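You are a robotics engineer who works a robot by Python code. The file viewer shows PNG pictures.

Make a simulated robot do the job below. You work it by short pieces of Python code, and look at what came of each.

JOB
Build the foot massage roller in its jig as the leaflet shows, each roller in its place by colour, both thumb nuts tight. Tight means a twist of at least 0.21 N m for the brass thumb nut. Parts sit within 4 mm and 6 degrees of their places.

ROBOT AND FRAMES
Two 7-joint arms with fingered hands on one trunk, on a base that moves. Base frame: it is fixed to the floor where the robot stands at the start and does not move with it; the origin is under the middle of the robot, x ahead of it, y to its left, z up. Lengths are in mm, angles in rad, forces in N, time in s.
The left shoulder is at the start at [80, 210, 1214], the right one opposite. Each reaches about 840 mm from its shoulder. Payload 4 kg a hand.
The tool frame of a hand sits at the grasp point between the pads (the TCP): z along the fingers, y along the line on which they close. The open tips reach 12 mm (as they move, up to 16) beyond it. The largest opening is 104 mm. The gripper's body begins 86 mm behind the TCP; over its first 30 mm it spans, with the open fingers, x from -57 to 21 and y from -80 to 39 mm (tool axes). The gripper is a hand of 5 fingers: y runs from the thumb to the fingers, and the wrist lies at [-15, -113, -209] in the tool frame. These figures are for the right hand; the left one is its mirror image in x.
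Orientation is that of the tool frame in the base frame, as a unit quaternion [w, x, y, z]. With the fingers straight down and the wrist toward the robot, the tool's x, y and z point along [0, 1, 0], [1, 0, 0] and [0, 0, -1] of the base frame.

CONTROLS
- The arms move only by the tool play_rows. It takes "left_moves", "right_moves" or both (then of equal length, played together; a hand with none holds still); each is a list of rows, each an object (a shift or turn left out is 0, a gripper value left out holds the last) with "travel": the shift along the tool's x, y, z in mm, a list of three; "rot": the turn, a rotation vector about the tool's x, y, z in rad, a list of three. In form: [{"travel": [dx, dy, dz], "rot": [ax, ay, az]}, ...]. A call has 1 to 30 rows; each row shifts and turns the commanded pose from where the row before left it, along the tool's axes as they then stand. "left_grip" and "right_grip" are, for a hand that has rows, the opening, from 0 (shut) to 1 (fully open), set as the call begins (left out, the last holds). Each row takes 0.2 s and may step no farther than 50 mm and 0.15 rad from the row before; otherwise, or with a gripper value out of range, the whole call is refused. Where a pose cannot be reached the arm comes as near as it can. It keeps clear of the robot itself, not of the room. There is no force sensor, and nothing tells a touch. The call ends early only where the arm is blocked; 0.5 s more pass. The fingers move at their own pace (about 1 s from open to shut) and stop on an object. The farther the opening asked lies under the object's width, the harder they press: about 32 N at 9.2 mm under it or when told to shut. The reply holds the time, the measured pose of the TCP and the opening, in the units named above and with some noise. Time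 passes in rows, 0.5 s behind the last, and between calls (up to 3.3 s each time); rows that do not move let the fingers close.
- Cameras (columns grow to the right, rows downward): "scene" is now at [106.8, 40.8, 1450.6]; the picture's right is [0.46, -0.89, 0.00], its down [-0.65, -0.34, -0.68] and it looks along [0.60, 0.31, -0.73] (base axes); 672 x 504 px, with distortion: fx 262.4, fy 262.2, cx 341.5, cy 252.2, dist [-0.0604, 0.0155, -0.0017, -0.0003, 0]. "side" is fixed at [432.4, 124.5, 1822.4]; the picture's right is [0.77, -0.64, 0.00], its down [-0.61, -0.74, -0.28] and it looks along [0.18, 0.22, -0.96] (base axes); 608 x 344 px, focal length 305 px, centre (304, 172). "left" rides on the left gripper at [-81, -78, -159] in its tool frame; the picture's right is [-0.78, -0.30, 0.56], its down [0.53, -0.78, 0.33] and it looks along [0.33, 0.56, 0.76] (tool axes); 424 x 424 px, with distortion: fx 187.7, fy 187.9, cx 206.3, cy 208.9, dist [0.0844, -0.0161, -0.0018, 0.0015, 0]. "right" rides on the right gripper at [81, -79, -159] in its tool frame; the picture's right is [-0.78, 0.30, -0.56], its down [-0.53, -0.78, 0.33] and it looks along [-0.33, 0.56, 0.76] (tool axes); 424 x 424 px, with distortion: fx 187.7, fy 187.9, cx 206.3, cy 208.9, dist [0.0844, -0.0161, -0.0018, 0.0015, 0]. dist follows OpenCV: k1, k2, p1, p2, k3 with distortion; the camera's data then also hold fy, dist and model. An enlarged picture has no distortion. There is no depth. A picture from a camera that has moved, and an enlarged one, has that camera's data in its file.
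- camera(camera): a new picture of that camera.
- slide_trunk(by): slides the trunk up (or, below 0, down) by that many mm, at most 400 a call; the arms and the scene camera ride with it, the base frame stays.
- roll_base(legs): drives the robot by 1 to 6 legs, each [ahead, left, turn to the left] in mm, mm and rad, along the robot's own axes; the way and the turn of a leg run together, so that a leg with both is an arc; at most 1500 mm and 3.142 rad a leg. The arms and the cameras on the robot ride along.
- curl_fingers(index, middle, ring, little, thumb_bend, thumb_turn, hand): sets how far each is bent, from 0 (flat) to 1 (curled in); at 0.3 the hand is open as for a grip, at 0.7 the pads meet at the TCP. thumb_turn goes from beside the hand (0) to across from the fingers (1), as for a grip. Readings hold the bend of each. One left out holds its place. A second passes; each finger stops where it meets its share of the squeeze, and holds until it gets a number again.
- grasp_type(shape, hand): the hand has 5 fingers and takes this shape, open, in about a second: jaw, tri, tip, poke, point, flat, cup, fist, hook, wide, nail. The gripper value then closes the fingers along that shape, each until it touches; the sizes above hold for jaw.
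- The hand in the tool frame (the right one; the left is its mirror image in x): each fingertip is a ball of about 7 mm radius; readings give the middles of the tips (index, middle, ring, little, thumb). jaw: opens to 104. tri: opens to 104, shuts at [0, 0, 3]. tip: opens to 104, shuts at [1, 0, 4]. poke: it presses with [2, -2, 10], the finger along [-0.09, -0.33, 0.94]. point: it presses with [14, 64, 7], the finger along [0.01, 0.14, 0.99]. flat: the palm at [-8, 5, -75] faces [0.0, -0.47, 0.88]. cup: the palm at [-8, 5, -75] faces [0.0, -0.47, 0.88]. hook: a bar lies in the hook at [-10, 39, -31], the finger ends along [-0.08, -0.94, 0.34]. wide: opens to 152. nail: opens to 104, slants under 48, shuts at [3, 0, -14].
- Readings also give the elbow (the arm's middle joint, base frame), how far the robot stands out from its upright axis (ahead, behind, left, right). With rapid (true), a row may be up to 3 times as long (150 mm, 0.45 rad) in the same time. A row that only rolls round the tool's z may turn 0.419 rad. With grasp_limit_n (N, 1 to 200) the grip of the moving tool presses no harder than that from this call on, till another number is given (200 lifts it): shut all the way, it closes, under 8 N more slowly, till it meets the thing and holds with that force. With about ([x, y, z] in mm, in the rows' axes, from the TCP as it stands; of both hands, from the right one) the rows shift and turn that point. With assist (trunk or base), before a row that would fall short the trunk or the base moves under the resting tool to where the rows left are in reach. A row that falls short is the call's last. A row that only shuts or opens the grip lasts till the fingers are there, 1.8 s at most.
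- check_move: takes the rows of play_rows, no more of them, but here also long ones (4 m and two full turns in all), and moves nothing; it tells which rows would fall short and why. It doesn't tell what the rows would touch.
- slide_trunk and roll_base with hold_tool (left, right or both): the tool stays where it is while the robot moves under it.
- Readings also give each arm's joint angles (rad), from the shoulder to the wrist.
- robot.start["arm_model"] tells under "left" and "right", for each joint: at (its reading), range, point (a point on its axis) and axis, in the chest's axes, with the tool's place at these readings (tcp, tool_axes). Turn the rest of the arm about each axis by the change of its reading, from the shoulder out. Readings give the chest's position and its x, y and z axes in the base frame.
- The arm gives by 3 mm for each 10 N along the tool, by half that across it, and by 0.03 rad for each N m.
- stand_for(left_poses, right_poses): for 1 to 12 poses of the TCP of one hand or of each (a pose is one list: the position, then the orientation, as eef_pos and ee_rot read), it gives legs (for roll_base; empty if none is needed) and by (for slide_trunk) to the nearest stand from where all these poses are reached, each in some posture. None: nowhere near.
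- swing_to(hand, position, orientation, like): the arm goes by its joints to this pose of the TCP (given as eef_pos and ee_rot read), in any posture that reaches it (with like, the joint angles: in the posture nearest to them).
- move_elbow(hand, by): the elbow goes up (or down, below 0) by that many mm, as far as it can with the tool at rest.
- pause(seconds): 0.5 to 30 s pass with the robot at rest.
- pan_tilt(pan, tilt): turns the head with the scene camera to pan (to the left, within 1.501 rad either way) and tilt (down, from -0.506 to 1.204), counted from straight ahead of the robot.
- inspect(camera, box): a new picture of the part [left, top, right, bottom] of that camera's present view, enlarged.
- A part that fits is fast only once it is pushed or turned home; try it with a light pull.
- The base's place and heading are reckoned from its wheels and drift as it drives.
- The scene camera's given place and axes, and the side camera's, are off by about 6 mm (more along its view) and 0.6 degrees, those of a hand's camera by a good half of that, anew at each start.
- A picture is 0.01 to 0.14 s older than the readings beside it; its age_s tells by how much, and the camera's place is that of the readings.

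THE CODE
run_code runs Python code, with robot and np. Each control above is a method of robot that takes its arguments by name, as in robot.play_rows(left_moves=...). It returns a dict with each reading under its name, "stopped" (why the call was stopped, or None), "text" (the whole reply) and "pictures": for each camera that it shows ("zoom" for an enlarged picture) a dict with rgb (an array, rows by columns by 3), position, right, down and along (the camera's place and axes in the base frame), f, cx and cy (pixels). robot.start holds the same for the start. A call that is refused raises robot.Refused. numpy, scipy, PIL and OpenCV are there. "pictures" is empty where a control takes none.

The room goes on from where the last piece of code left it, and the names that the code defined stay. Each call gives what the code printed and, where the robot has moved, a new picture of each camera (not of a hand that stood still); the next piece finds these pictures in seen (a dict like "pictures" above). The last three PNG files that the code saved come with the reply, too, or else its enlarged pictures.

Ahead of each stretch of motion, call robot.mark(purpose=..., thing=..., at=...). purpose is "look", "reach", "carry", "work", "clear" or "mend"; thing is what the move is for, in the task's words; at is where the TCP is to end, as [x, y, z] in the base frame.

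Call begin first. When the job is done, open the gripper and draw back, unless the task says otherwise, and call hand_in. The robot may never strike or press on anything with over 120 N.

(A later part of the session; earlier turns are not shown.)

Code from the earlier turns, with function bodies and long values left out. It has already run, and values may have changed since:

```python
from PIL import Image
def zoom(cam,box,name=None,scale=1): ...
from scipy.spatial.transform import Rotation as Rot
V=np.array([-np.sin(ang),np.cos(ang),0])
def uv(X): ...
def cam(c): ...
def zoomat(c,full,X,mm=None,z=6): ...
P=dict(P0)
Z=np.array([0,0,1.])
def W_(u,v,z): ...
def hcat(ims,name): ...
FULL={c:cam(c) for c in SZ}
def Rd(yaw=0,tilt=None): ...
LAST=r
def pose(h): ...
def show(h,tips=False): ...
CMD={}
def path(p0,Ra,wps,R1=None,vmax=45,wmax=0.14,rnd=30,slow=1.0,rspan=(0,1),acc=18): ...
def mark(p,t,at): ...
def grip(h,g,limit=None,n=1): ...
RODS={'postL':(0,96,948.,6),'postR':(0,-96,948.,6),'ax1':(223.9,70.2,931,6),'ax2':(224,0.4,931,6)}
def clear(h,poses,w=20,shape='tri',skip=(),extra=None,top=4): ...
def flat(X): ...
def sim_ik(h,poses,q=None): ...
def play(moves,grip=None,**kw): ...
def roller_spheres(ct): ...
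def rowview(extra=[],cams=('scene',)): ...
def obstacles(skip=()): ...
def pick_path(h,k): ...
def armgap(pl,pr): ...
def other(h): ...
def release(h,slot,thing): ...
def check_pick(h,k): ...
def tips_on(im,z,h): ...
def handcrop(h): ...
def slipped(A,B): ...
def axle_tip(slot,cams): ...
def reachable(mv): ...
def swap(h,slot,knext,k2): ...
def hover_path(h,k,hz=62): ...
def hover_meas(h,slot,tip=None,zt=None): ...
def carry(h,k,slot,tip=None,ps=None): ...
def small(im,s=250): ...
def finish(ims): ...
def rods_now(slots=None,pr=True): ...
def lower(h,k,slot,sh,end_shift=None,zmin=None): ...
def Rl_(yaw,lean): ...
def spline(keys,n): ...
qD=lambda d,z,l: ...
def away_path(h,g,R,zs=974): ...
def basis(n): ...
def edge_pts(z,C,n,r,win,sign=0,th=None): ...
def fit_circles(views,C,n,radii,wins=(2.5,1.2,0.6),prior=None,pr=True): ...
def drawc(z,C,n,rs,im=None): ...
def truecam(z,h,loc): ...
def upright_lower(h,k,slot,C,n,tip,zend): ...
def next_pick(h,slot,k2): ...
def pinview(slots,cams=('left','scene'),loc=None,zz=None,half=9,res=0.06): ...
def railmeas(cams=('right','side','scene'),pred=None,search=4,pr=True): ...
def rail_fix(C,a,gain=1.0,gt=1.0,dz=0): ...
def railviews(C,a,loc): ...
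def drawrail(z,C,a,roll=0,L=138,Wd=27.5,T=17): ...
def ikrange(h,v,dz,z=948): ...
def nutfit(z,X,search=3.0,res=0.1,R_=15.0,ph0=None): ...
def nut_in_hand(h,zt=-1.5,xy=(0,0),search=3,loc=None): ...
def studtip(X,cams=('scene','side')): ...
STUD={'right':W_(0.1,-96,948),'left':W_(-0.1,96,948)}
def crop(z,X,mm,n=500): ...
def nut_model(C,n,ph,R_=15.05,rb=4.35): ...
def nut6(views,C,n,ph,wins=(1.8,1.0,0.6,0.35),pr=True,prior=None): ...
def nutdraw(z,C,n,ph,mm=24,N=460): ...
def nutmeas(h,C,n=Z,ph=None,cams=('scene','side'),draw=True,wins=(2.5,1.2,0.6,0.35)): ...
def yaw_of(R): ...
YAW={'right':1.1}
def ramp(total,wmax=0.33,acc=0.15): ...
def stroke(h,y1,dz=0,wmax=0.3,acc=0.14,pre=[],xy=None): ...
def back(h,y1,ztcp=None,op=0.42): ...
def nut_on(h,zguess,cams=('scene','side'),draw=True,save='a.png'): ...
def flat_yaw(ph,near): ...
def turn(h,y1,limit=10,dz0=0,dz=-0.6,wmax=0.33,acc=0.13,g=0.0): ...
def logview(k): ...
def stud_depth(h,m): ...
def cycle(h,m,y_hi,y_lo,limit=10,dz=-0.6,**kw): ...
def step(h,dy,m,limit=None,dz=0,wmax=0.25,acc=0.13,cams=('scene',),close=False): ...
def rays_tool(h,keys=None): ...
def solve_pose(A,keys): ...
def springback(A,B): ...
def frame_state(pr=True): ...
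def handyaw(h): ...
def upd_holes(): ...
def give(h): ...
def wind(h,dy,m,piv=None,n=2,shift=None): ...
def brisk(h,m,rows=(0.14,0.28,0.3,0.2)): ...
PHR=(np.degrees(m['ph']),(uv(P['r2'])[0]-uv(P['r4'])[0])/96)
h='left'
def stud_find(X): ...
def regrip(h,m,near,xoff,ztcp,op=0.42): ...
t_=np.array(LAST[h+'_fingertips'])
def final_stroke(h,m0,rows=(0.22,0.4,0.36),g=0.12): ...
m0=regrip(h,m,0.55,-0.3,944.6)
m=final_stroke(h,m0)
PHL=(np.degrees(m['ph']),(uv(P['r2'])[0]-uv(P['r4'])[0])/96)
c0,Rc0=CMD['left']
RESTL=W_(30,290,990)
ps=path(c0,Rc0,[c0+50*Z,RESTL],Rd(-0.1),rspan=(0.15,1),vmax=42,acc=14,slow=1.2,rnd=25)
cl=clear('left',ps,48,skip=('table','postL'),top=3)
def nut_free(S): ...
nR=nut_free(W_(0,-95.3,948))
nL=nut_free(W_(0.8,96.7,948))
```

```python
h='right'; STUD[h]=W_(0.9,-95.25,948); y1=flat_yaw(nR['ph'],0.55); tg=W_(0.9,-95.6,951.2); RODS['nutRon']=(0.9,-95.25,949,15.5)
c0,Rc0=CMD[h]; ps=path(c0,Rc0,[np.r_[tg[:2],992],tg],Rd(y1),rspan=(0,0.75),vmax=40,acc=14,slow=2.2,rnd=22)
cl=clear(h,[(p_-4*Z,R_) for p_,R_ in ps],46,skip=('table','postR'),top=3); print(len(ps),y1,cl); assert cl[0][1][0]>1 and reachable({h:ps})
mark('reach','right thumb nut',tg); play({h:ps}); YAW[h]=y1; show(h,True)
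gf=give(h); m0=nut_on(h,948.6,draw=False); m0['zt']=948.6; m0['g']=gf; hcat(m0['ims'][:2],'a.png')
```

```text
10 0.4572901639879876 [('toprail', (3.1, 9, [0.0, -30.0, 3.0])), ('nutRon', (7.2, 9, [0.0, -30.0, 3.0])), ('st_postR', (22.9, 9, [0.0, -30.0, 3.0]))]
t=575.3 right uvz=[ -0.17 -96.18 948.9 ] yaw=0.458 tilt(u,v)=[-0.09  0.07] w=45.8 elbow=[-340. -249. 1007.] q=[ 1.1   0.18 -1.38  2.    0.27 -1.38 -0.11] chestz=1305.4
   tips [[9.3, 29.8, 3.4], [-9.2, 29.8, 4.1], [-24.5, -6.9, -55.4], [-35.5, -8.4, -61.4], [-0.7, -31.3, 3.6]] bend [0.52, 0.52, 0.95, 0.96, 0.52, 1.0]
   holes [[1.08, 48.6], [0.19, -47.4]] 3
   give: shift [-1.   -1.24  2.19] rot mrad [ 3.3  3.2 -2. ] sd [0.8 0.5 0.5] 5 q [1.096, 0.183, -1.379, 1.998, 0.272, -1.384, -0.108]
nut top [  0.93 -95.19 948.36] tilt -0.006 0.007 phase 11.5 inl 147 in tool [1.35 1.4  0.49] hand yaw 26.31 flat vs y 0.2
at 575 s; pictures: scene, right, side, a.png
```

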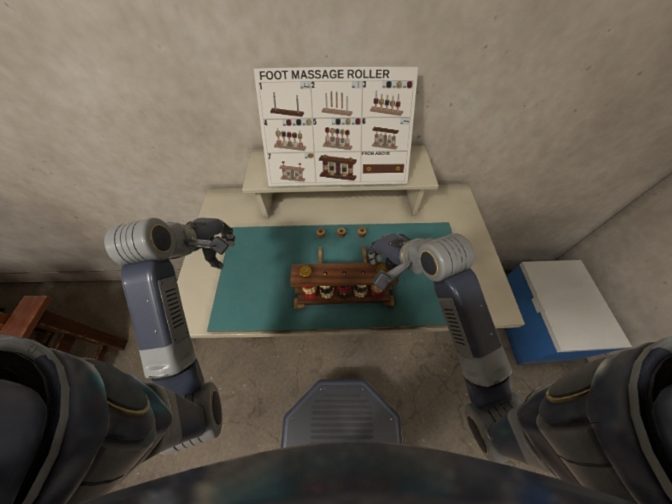

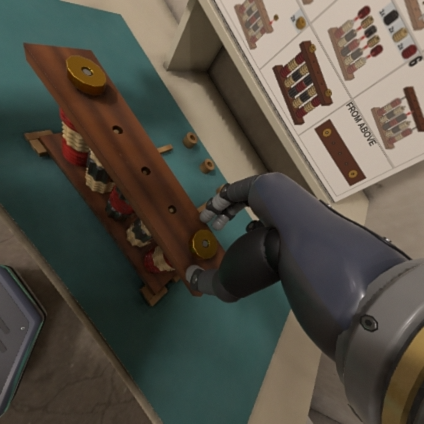

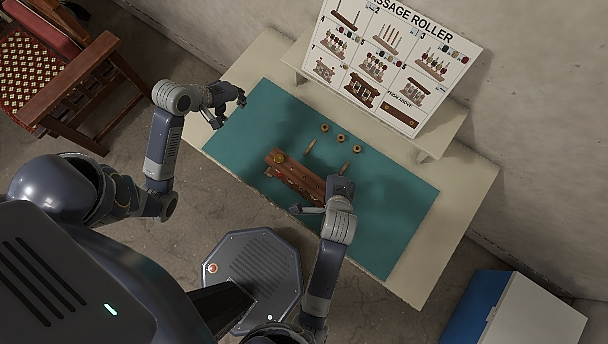

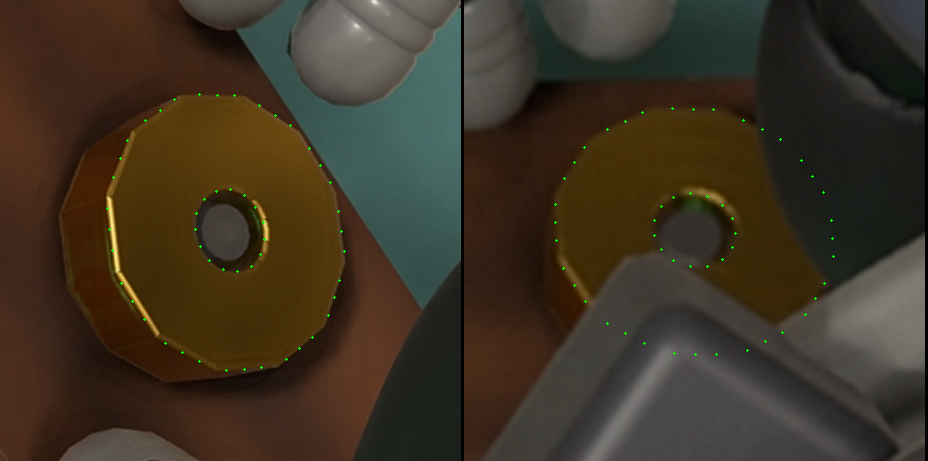

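```python
a_,b_=CMD[h]; d=b_@np.array([1.0,0.5,2.2]); mark('work','right thumb nut',a_+d); play({h:[(a_+d*0.5,b_),(a_+d,b_)]})
grip(h,0.14,30); show(h,True)
m=brisk(h,m0,rows=(0.17,0.32,0.3))
```

```text
t=577.2 right uvz=[ -0.83 -93.22 945.5 ] yaw=0.458 tilt(u,v)=[-0.02  0.16] w=20.0 elbow=[-344. -248. 1009.] q=[ 1.1   0.17 -1.39  1.99  0.26 -1.38 -0.11] chestz=1305.0
   tips [[7.3, 14.5, 4.2], [-11.1, 16.0, 3.9], [-25.2, -6.0, -60.2], [-35.1, -8.4, -66.0], [2.2, -18.4, 1.4]] bend [0.64, 0.63, 0.98, 0.99, 0.61, 1.0]
t=578.3 right uvz=[  0.48 -91.8  946.3 ] yaw=-0.321 tilt(u,v)=[0.29 0.42] w=19.5 elbow=[-315. -250. 1008.] q=[ 0.66  0.21 -1.31  1.96 -0.31 -1.62  0.9 ] chestz=1304.3
   tips [[9.6, 11.1, 2.9], [-8.0, 20.1, 3.2], [-25.5, -5.1, -64.7], [-36.3, -6.8, -71.3], [-8.1, -18.5, 2.6]] bend [0.67, 0.6, 1.0, 1.0, 0.62, 1.0]
   holes [[0.8, 46.91], [-0.1, -49.09]] 3
   give: shift [ 2.11 -0.79  2.12] rot mrad [ -2.4   8.6 -11.6] sd [0.6 0.4 0.3] 6 q [0.663, 0.215, -1.311, 1.963, -0.314, -1.62, 0.901]
nut top [  0.59 -97.45 947.7 ] tilt -0.004 0.014 phase 9.6 inl 68 in tool [-4.98  1.4  -0.89] hand yaw -18.39 flat vs y 13.0
stud far edge 2.52 near rim -4.16 depth 0.64 => top 948.64 | by rim 948.82
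   turned 45.3 nut phase change -1.84
at 578 s; pictures: scene, right, side, a.png
```

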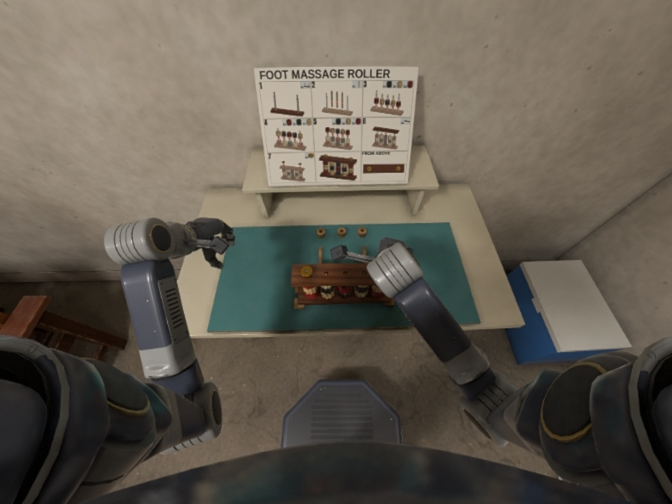

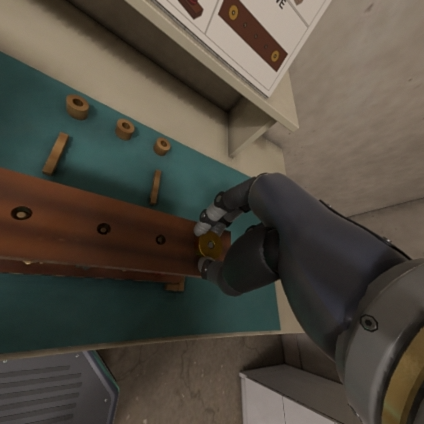

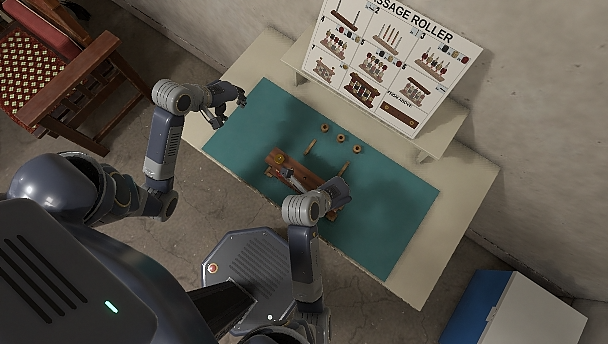

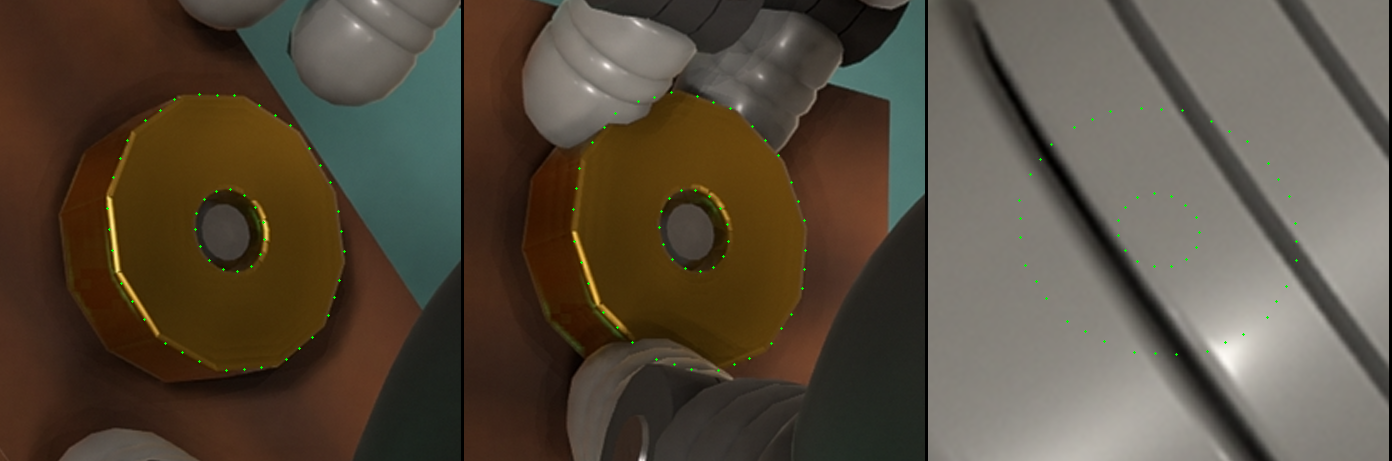

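```python
g1=m['g']; grip(h,0.46); show(h); g2=give(h)
print('spring back',(g2[0]-g1[0]).round(2),(g2[1]-g1[1]).round(1),((g2[2]-g1[2])*1000).round(0))
m2=nut_on(h,948.6,draw=False,cams=()); print('phase change',round((np.degrees(m2['ph']-m0['ph'])+15)%30-15,2)); hcat([m['ims'][0],m2['ims'][0]],'a.png')
nL=nut_free(W_(0.8,95.2,948)); SL=np.r_[nL['C'][:2],948]; y1=flat_yaw(nL['ph'],0.65); tg=flat(SL)+949.3*Z
c0,Rc0=CMD[h]; ps=path(c0,Rc0,[c0+36*Z,tg+36*Z,tg],Rd(y1),rspan=(0.12,0.85),vmax=36,acc=12,slow=2.0,rnd=18)
RODS['nutLon']=(*uv(SL)[:2],949,15.5); RODS['nutRon']=(0.3,-96.8,949,15.5)
st=[(tg,Rd(y1-x)) for x in(0.17,0.49,0.79)]
print(len(ps),y1,clear(h,[(p_-3*Z,R_) for p_,R_ in ps],48,skip=('table','postR','postL'),top=3),reachable({h:ps+st}),'gap',armgap([CMD['left']],ps+st),armgap([(W_(30,370,990),CMD['left'][1])],ps+st))
for (q,ok_,el) in sim_ik(h,ps+st)[::2]: print(ok_,q.round(2),el.round())
```

```text
t=580.0 right uvz=[  0.15 -94.2  945.2 ] yaw=-0.330 tilt(u,v)=[0.14 0.47] w=48.3 elbow=[-312. -252. 1012.] q=[ 0.66  0.22 -1.31  1.96 -0.31 -1.63  0.9 ] chestz=1304.1
   holes [[1.01, 47.04], [0.17, -48.96]] 3
   give: shift [-2.   -0.58  4.34] rot mrad [-0.3  8.7 -3.8] sd [0.6 0.4 0.3] 6 q [0.66, 0.222, -1.306, 1.962, -0.309, -1.63, 0.902]
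spring back [-4.11  0.21  2.22] [2.1 0.2 7.8] [ -3.   7.   5.  -1.   5. -10.   1.]
nut top [  0.65 -96.89 948.63] tilt -0.007 0.006 phase 10.5 inl 91 in tool [-0.29  1.14 -3.84] hand yaw -18.84 flat vs y 14.4
phase change -0.96
nut top [  0.96  95.3  948.13] tilt -0.032 0.002 phase 19.1 inl 166 209 bottom [  1.45  95.28 933.14]
13 0.5949958852025302 [('toprail', (2.2, 12, [0.0, -31.0, 3.0])), ('nutLon', (8.0, 12, [0.0, -31.0, 3.0])), ('nutRon', (8.5, 0, [0.0, -31.0, 3.0]))] True gap -12 49
True [ 0.59  0.29 -1.27  1.97 -0.27 -1.69  0.94] [-291. -258. 1014.]
True [ 0.47  0.41 -1.22  2.   -0.15 -1.77  0.93] [-255. -266. 1025.]
True [ 0.37  0.48 -1.22  1.96 -0.02 -1.67  0.83] [-230. -265. 1034.]
True [ 0.27  0.57 -1.21  1.88  0.14 -1.56  0.72] [-201. -260. 1047.]
True [ 0.16  0.66 -1.19  1.78  0.3  -1.44  0.59] [-173. -249. 1063.]
True [ 0.14  0.64 -1.21  1.71  0.28 -1.36  0.58] [-176. -244. 1060.]
True [ 0.15  0.62 -1.23  1.69  0.26 -1.32  0.57] [-183. -246. 1055.]
True [-0.08  0.62 -1.13  1.63 -0.01 -1.59  1.09] [-178. -205. 1054.]
at 580 s; pictures: scene, right, side, a.png
```

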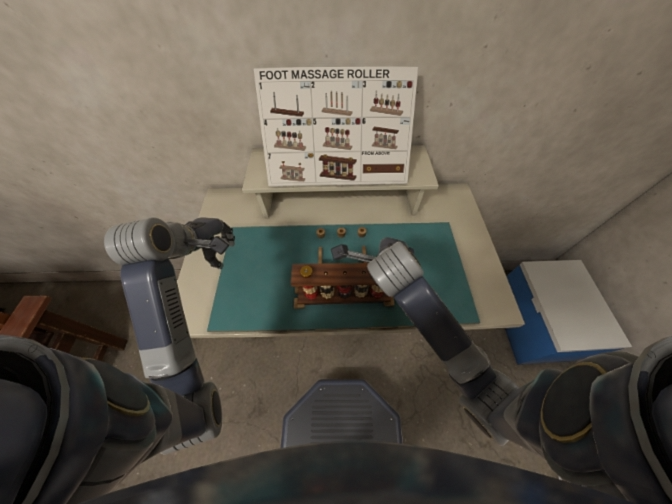

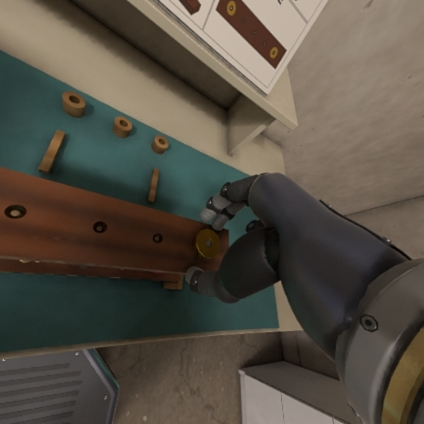

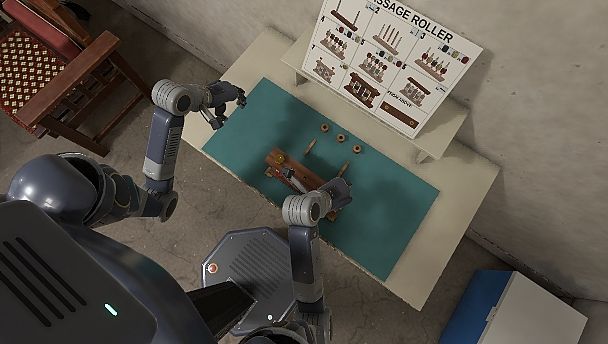

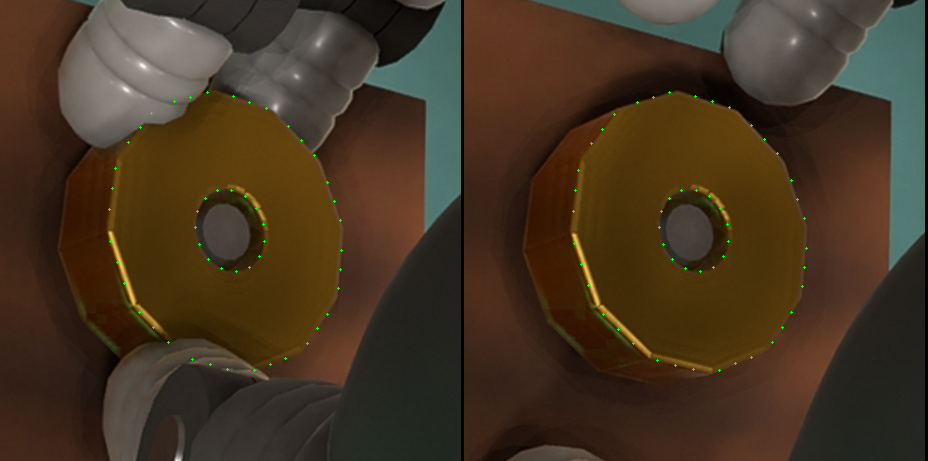

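```python
tg=flat(SL)+950.3*Z-0.3*V
ps=path(c0,Rc0,[c0+36*Z,tg+36*Z,tg],Rd(y1),rspan=(0.12,0.85),vmax=36,acc=12,slow=2.0,rnd=18)
RESTL=W_(30,380,990); pl=path(*CMD['left'],[RESTL],None,vmax=22,acc=9)
assert armgap(pl,ps+st)>40 and reachable({'left':pl,'right':ps})
mark('reach','left thumb nut',tg); play({'left':pl,'right':ps}); YAW[h]=y1; STUD[h]=SL; show(h,True); show('left')
gf=give(h); m0=nut_on(h,948.6,draw=False); m0['zt']=948.6; m0['g']=gf; hcat(m0['ims'][:2],'a.png')
```

```text
t=583.7 right uvz=[  0.64  95.18 949.1 ] yaw=0.597 tilt(u,v)=[0.07 0.09] w=48.3 elbow=[-185. -245. 1054.] q=[ 0.16  0.6  -1.23  1.71  0.25 -1.32  0.56] chestz=1302.7
   tips [[9.0, 30.3, 4.1], [-8.1, 31.9, 4.2], [-25.1, -6.7, -55.5], [-37.7, -7.8, -62.0], [0.1, -32.5, 3.0]] bend [0.51, 0.52, 0.95, 0.96, 0.51, 1.0]
t=583.7 left uvz=[ 29.59 380.69 992.9 ] yaw=-0.103 tilt(u,v)=[-0.13  0.19] w=47.9 elbow=[-301.  311. 1021.] q=[ 1.11  0.37 -0.55  1.87  0.54 -1.6  -0.44] chestz=1302.7
   holes [[1.32, 46.94], [0.19, -49.06]] 2
   give: shift [0.81 0.53 0.95] rot mrad [-1.8  0.8 -2.3] sd [1.7 1.4 1.4] 3 q [0.161, 0.604, -1.225, 1.705, 0.248, -1.323, 0.562]
nut top [  0.45  95.28 949.29] tilt 0.002 0.006 phase 19.4 inl 105 in tool [-0.23 -0.72  0.03] hand yaw 34.24 flat vs y 0.2
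at 584 s; pictures: scene, right, left, side, a.png
```

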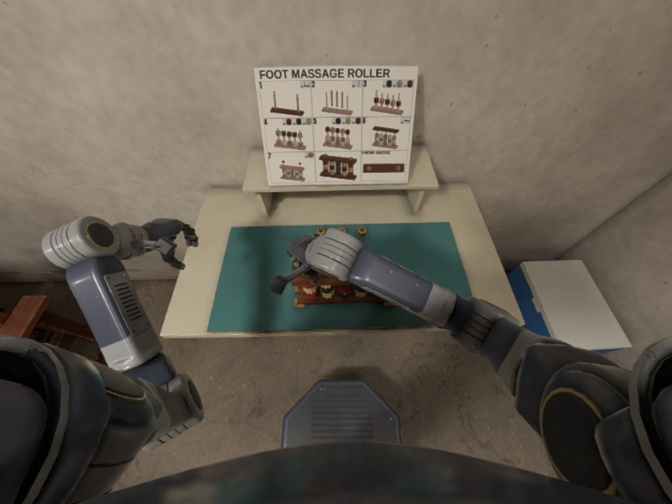

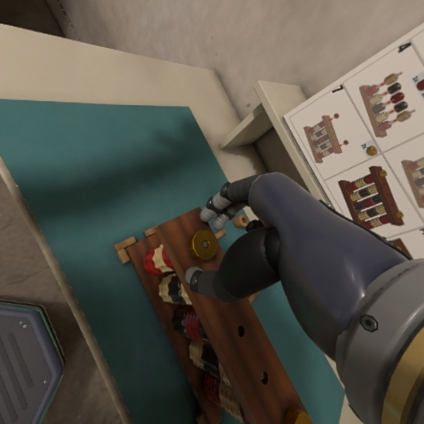

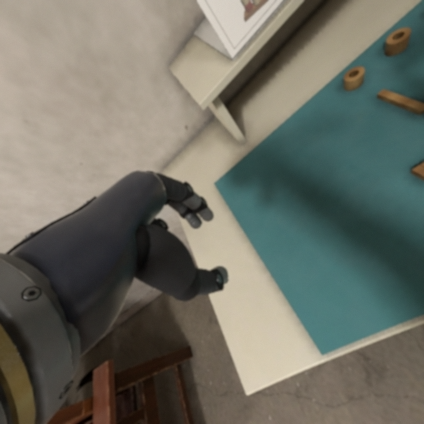

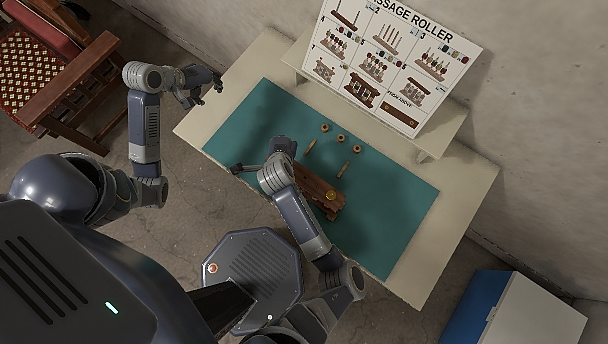

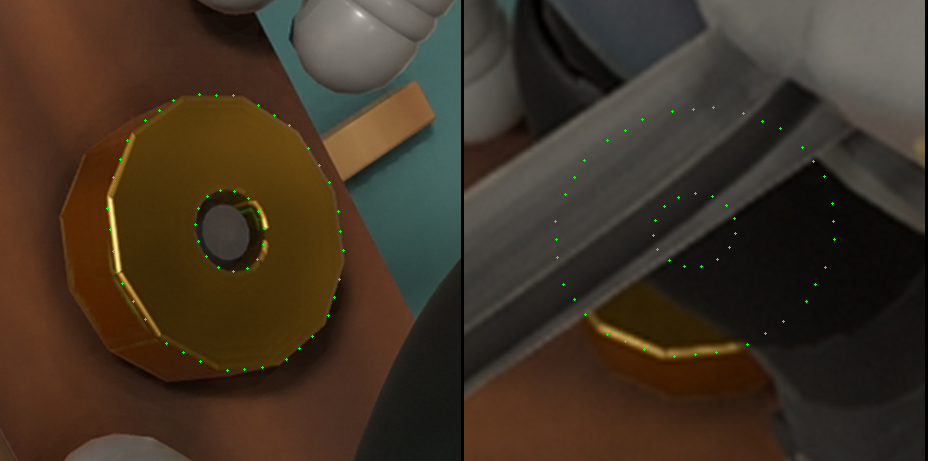

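```python
a_,b_=CMD[h]; d=-2.2*Z; mark('work','left thumb nut',a_+d); play({h:[(a_+d*0.5,b_),(a_+d,b_)]})
grip(h,0.14,30); show(h,True)
a_,b_=CMD[h]; ps=[(a_,Rd(YAW[h]-x)) for x in np.cumsum((0.15,0.3,0.3,0.12))]; assert reachable({h:ps}) and armgap([CMD['left']],ps)>30
play({h:ps}); YAW[h]-=0.87; show(h,True)
g1=give(h); m1=nut_on(h,948.6,draw=False,cams=())
grip(h,0.46); show(h); g2=give(h); print('spring back',(g2[0]-g1[0]).round(2),(g2[1]-g1[1]).round(1),((g2[2]-g1[2])*1000).round(0))
m2=nut_on(h,948.6,draw=False,cams=()); print('phase change loaded/free',[round((np.degrees(x['ph']-m0['ph'])+15)%30-15,2) for x in(m1,m2)]); hcat([m0['ims'][0],m1['ims'][0],m2['ims'][0]],'a.png')
```

```text
t=585.6 right uvz=[  0.39  94.63 946.3 ] yaw=0.597 tilt(u,v)=[0.07 0.09] w=20.8 elbow=[-189. -247. 1052.] q=[ 0.16  0.6  -1.23  1.7   0.24 -1.32  0.56] chestz=1302.7
   tips [[7.7, 18.0, 3.8], [-9.1, 16.6, 3.4], [-24.8, -7.1, -58.1], [-36.2, -8.2, -64.5], [0.2, -18.6, 1.7]] bend [0.62, 0.64, 0.98, 0.99, 0.62, 1.0]
t=586.9 right uvz=[ -0.24  90.66 944.8 ] yaw=-0.279 tilt(u,v)=[ 0.31 -0.09] w=18.8 elbow=[-173. -169. 1062.] q=[-0.27  0.65 -1.03  1.51 -0.1  -1.81  1.44] chestz=1304.5
   tips [[7.7, 18.0, 3.8], [-9.1, 13.4, 1.9], [-24.4, -4.3, -64.8], [-36.5, -5.3, -70.1], [-6.0, -16.7, 2.4]] bend [0.62, 0.67, 1.0, 1.0, 0.62, 1.0]
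   holes [[1.28, 48.68], [0.24, -47.32]] 3
   give: shift [-4.9   0.21  2.35] rot mrad [-6.7  1.5  2.1] sd [4.5 8.1 3.9] 3 q [-0.271, 0.654, -1.033, 1.511, -0.101, -1.81, 1.442]
nut top [  0.78  96.95 948.23] tilt -0.013 0.013 phase 19.6 inl 69 in tool [ 6.25 -1.28 -2.76] hand yaw -15.96 flat vs y -9.5
t=588.6 right uvz=[ -0.04  94.95 946.7 ] yaw=-0.272 tilt(u,v)=[0.3  0.17] w=47.0 elbow=[-172. -168. 1062.] q=[-0.27  0.66 -1.03  1.51 -0.09 -1.81  1.44] chestz=1305.0
   holes [[1.31, 48.64], [0.18, -47.36]] 3
   give: shift [-1.38 -0.07  2.33] rot mrad [-3.3  4.4 -3. ] sd [6.3 8.2 5.7] 2 q [-0.274, 0.66, -1.033, 1.51, -0.094, -1.806, 1.442]
spring back [ 3.52 -0.28 -0.02] [ 3.4  2.9 -5.1] [-3.  6.  0. -1.  7.  4.  0.]
nut top [ -0.04  97.43 949.66] tilt -0.012 0.007 phase 19.5 inl 91 in tool [ 3.2  -0.75 -3.31] hand yaw -15.59 flat vs y -9.9
phase change loaded/free [np.float64(0.14), np.float64(0.08)]
at 589 s; pictures: scene, right, side, a.png
```

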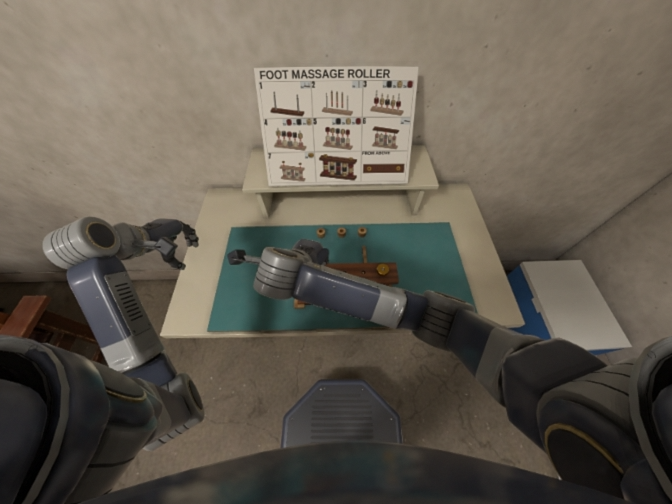

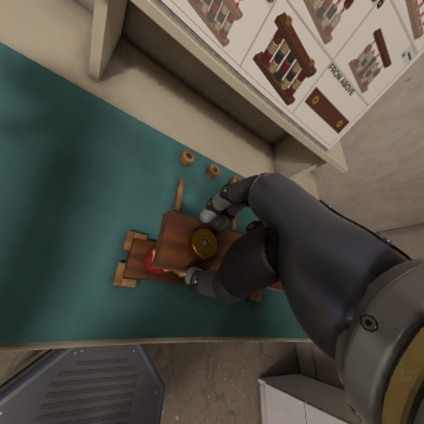

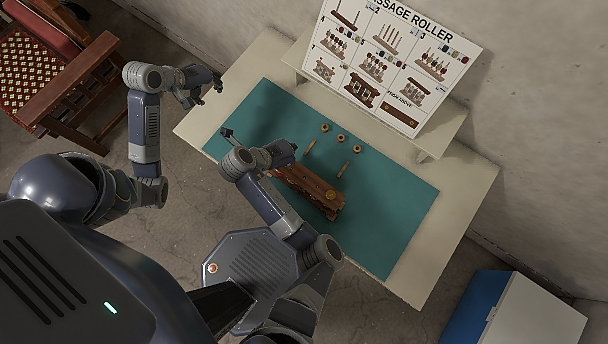

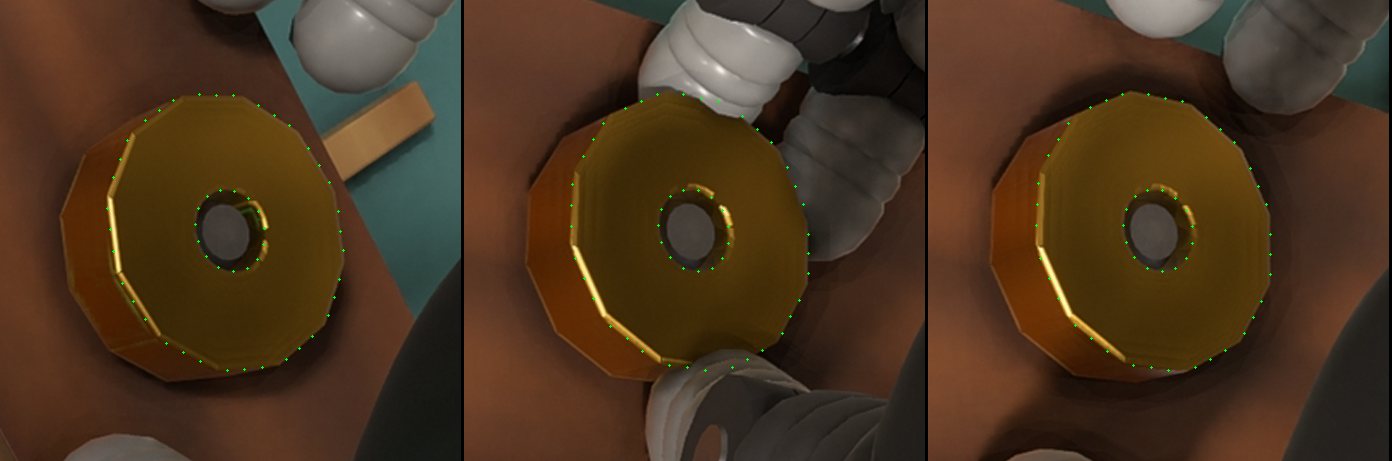

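```python
STUD[h]=W_(0.9,96.4,948); a_,b_=CMD[h]; y1=flat_yaw(m2['ph'],0.62); tg=STUD[h]+Rd(y1-0.3)@np.array([2.2,0,0])
ps=stroke(h,y1,dz=0.5,wmax=0.4,acc=0.17,xy=tg); assert reachable({h:ps}); mark('work','left thumb nut',ps[-1][0]); play({h:ps}); YAW[h]=y1; show(h)
upd_holes(); m0=nut_on(h,948.6,draw=False,cams=())
grip(h,0.14,30); show(h,True); t_=np.array(LAST[h+'_fingertips']); xf=(t_[0,1]-t_[1,1])*0.87+(t_[0,0]+t_[1,0])/2; print('nut x by fingers',xf)
a_,b_=CMD[h]; r=np.cumsum((0.17,0.32,0.3)); sh=Rd(y1-0.5)@np.array([np.clip((xf+2.2)*0.7,-1,2),0,0])
ps=[(a_+sh*min(1,x/0.49),Rd(YAW[h]-x)) for x in r]; assert reachable({h:ps}) and armgap([CMD['left']],ps)>30
play({h:ps}); YAW[h]-=r[-1]; show(h,True); Ra=pose(h)[1]; print('commanded yaw',YAW[h])
m1=nut_on(h,948.6,draw=False,cams=()); A=rays_tool(h); imA=FULL[h]['rgb']
grip(h,0.46); show(h); print('spring back by readings, mrad',(Rot.from_matrix(Ra.T@pose(h)[1]).as_rotvec()*1000).round(1))
m2=nut_on(h,948.6,draw=False,cams=()); print('phase change loaded/free',[round((np.degrees(x['ph']-m0['ph'])+15)%30-15,2) for x in(m1,m2)]); hcat([m0['ims'][0],m1['ims'][0],m2['ims'][0]],'a.png')
```

```text
t=589.9 right uvz=[ -0.63  99.35 947.  ] yaw=0.605 tilt(u,v)=[0.04 0.25] w=47.0 elbow=[-188. -245. 1051.] q=[ 0.15  0.6  -1.22  1.7   0.25 -1.31  0.56] chestz=1304.8
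   holes [[1.28, 48.65], [0.3, -47.35]] 2
nut top [  1.01  96.61 948.63] tilt -0.001 0.008 phase 19.3 inl 95 in tool [-2.34 -1.13 -1.39] hand yaw 34.63 flat vs y -0.3
t=591.2 right uvz=[ -1.63  99.1  946.6 ] yaw=0.601 tilt(u,v)=[-0.06  0.32] w=20.5 elbow=[-188. -245. 1051.] q=[ 0.15  0.59 -1.22  1.7   0.25 -1.31  0.56] chestz=1304.8
   tips [[8.6, 15.2, 3.2], [-10.0, 17.7, 3.9], [-25.1, -5.8, -60.7], [-36.3, -6.8, -65.5], [-1.1, -19.0, 2.3]] bend [0.64, 0.62, 0.98, 0.99, 0.62, 1.0]
nut x by fingers -2.875
t=592.3 right uvz=[ -0.72 101.75 947.7 ] yaw=-0.178 tilt(u,v)=[0.26 0.44] w=19.1 elbow=[-171. -177. 1055.] q=[-0.24  0.65 -1.05  1.54 -0.09 -1.76  1.37] chestz=1303.3
   tips [[8.4, 10.6, 2.9], [-7.3, 20.8, 4.1], [-24.8, -4.2, -66.2], [-37.4, -6.1, -71.2], [-4.0, -17.1, 2.4]] bend [0.68, 0.59, 1.0, 1.0, 0.62, 1.0]
commanded yaw -0.18782916813601414
nut top [ -0.2   94.14 949.67] tilt -0.01 0.008 phase 18.9 inl 63 in tool [-8.17  1.74 -2.64] hand yaw -10.17 flat vs y 14.1
t=593.9 right uvz=[ -0.01  98.56 947.4 ] yaw=-0.187 tilt(u,v)=[-0.22  0.13] w=47.7 elbow=[-171. -177. 1058.] q=[-0.25  0.65 -1.05  1.54 -0.08 -1.76  1.37] chestz=1303.5
spring back by readings, mrad [ 7.3 -6.8  8.5]
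nut top [ -0.99  95.74 948.93] tilt -0.008 0.006 phase 19.7 inl 98 in tool [-2.56 -1.03 -0.77] hand yaw -10.7 flat vs y -14.6
phase change loaded/free [np.float64(-0.42), np.float64(0.4)]
at 594 s; pictures: scene, right, side, a.png
```

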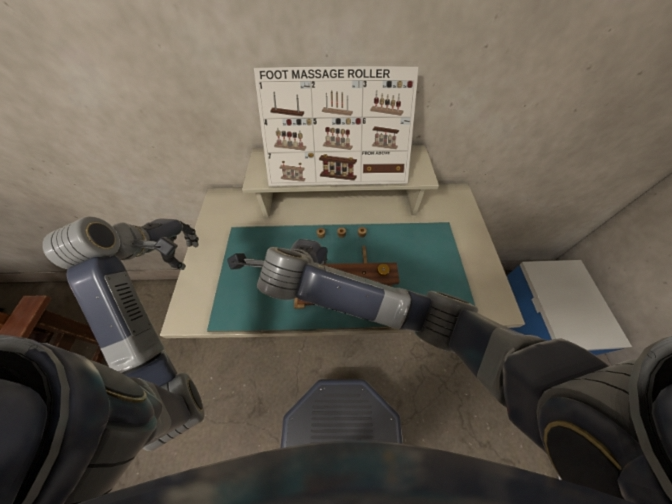

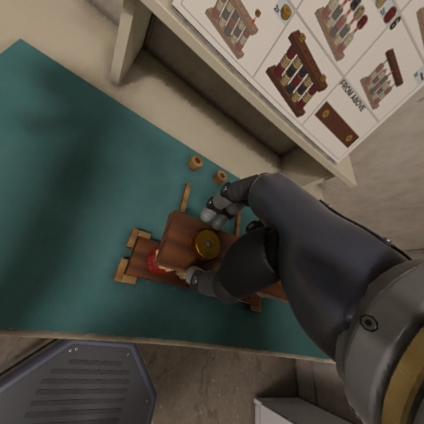

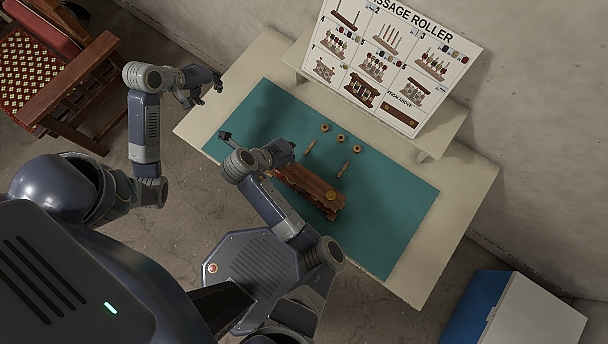

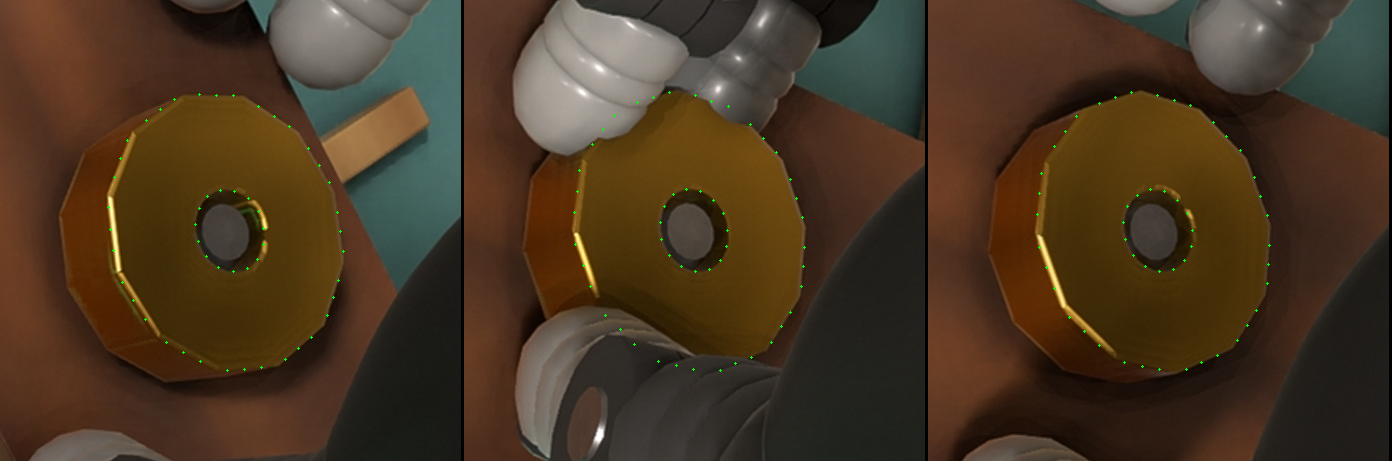

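```python
c0,Rc0=CMD['right']; RESTR=W_(20,-300,1000)
ps=path(c0,Rc0,[c0+55*Z,RESTR],Rd(0.15),rspan=(0.12,1),vmax=45,acc=14,slow=1.2,rnd=25)
cl=clear('right',[(p_-3*Z,R_) for p_,R_ in ps],48,skip=('table','postL'),top=3); print(len(ps),cl); assert cl[0][1][0]>0.5 and reachable({'right':ps})
mark('clear','left thumb nut',RESTR); play({'right':ps}); show('right'); show('left')
upd_holes(); nR=nut_free(W_(0.3,-96.5,948)); nL=nut_free(W_(0.5,95.5,948))
FULL['scene']=cam('scene'); FULL['side']=cam('side')
z=zoomat('scene',FULL['scene'],W_(0,0,870),mm=105); z2=zoomat('side',FULL['side'],W_(0,0,870),mm=105)
Image.fromarray(z['rgb']).resize((1344,1012),Image.LANCZOS).save('a.png')
lf=zoom('scene',[258,68,420,188]); hcat([z2['rgb'],lf['rgb']],'b.png')
hcat([nL['ims'][0],nR['ims'][0]],'c.png')
```

```text
13 [('nutLon', (9.5, 0, [-9.0, 31.0, 3.0])), ('toprail', (14.8, 0, [0.0, -31.0, 3.0])), ('st_postL', (34.7, 0, [0.0, -31.0, 3.0]))]
t=597.6 right uvz=[  20.04 -298.81  998.  ] yaw=0.150 tilt(u,v)=[0.09 0.24] w=48.0 elbow=[-330. -310. 1026.] q=[ 1.26  0.42 -0.97  1.95  0.59 -1.53 -0.23] chestz=1302.3
t=597.6 left uvz=[ 29.99 380.27 992.8 ] yaw=-0.103 tilt(u,v)=[-0.2   0.28] w=47.9 elbow=[-300.  314. 1015.] q=[ 1.11  0.37 -0.55  1.87  0.54 -1.59 -0.44] chestz=1302.3
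   holes [[0.03, 47.1], [-0.44, -48.9]] 3
nut top [  0.44 -96.74 948.08] tilt -0.04 0.015 phase 11.4 inl 158 204 bottom [  1.04 -96.97 933.09]
nut top [ -0.4  95.3 948.2] tilt -0.036 0.009 phase 20.3 inl 141 200 bottom [  0.13  95.17 933.21]
at 598 s; pictures: scene, right, side, a.png, b.png, c.png
```

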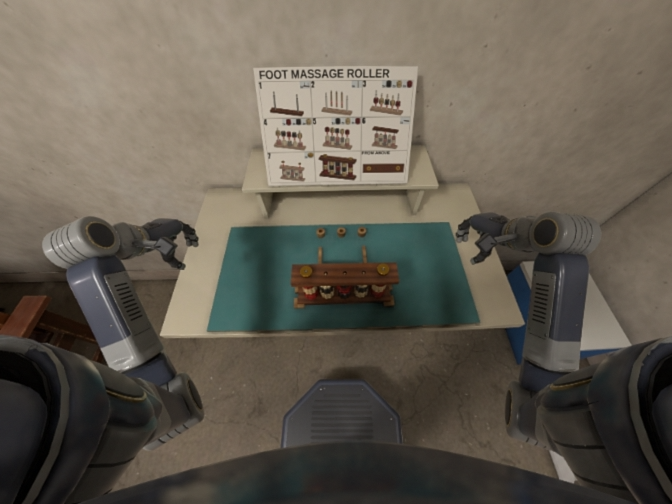

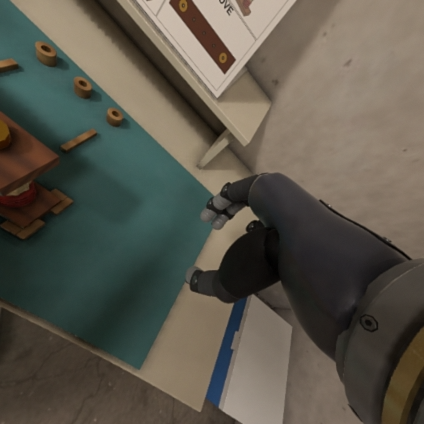

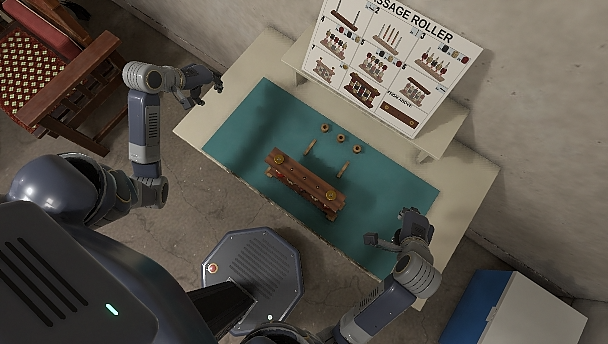

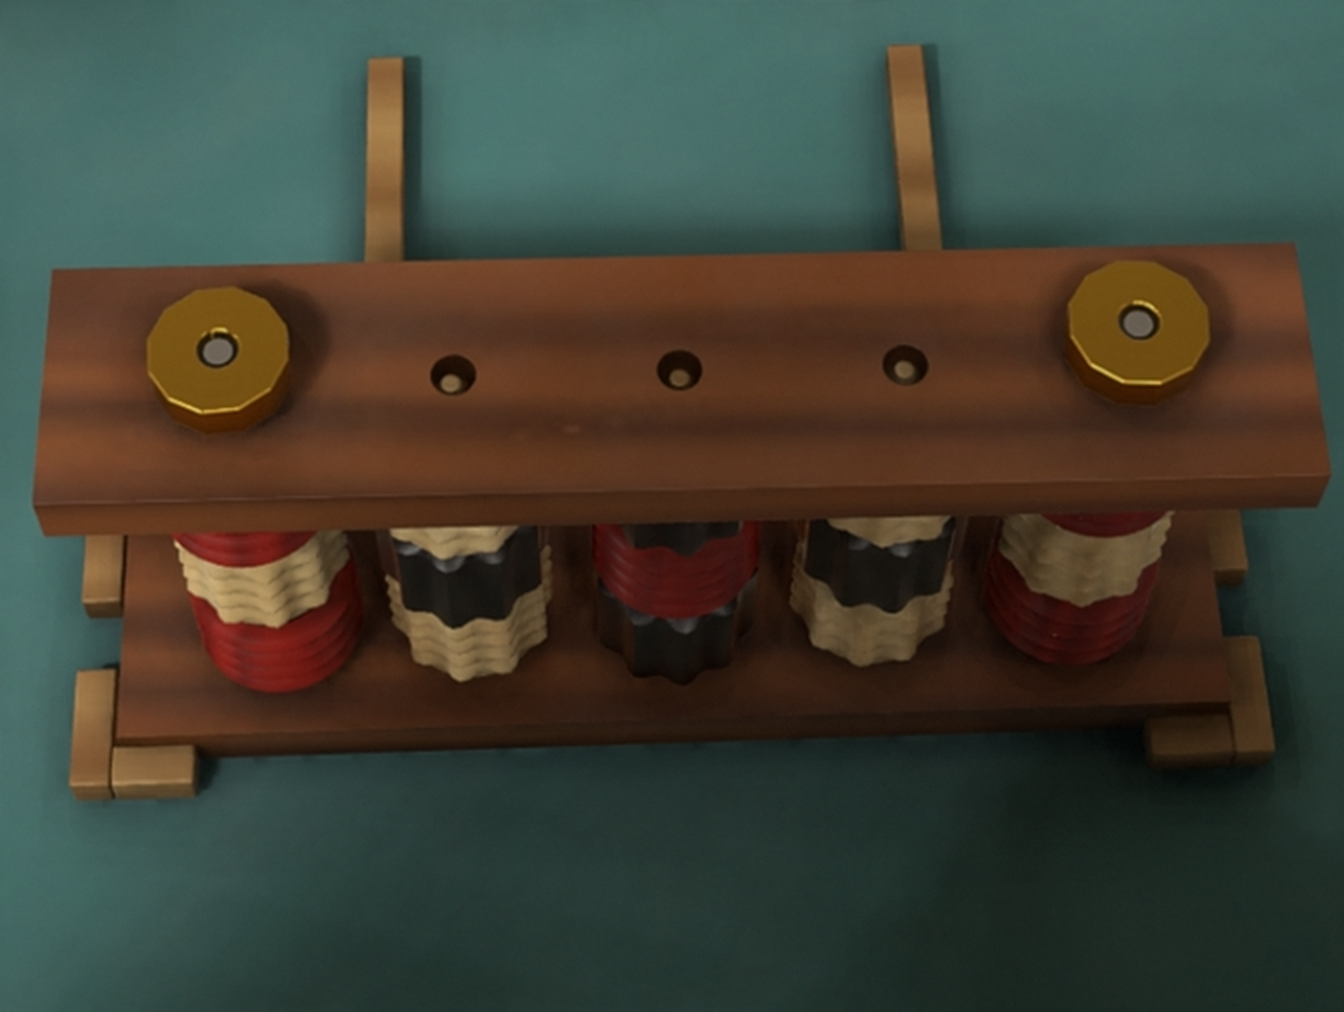

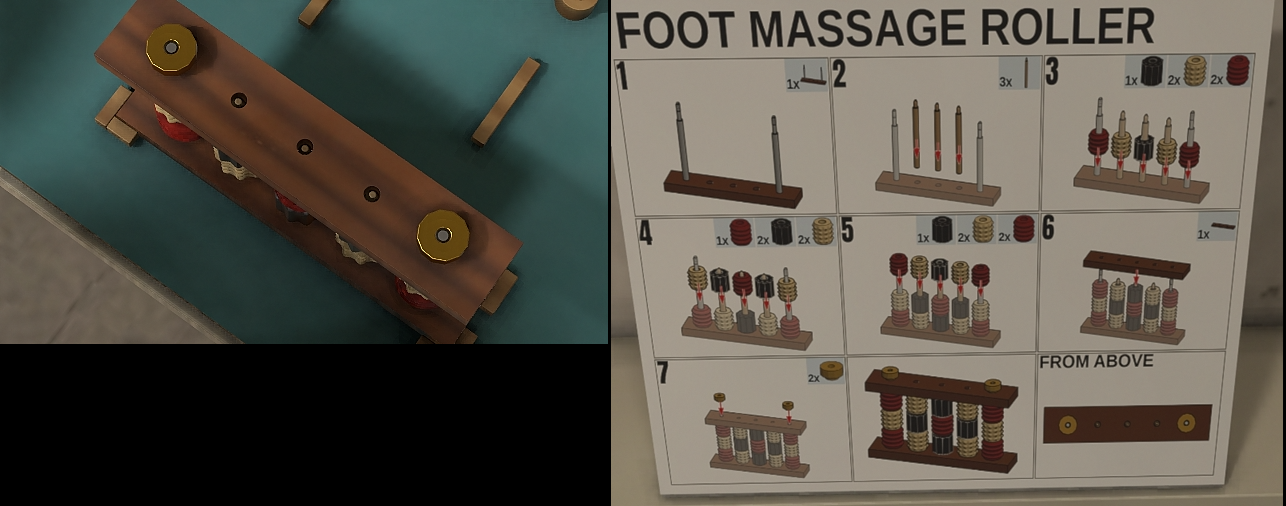

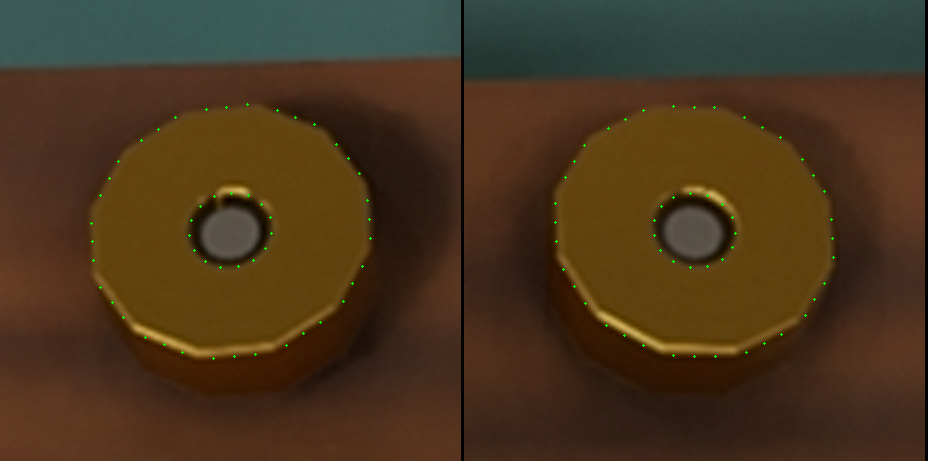

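Request:
hand_in()

```text
Handed in.
```

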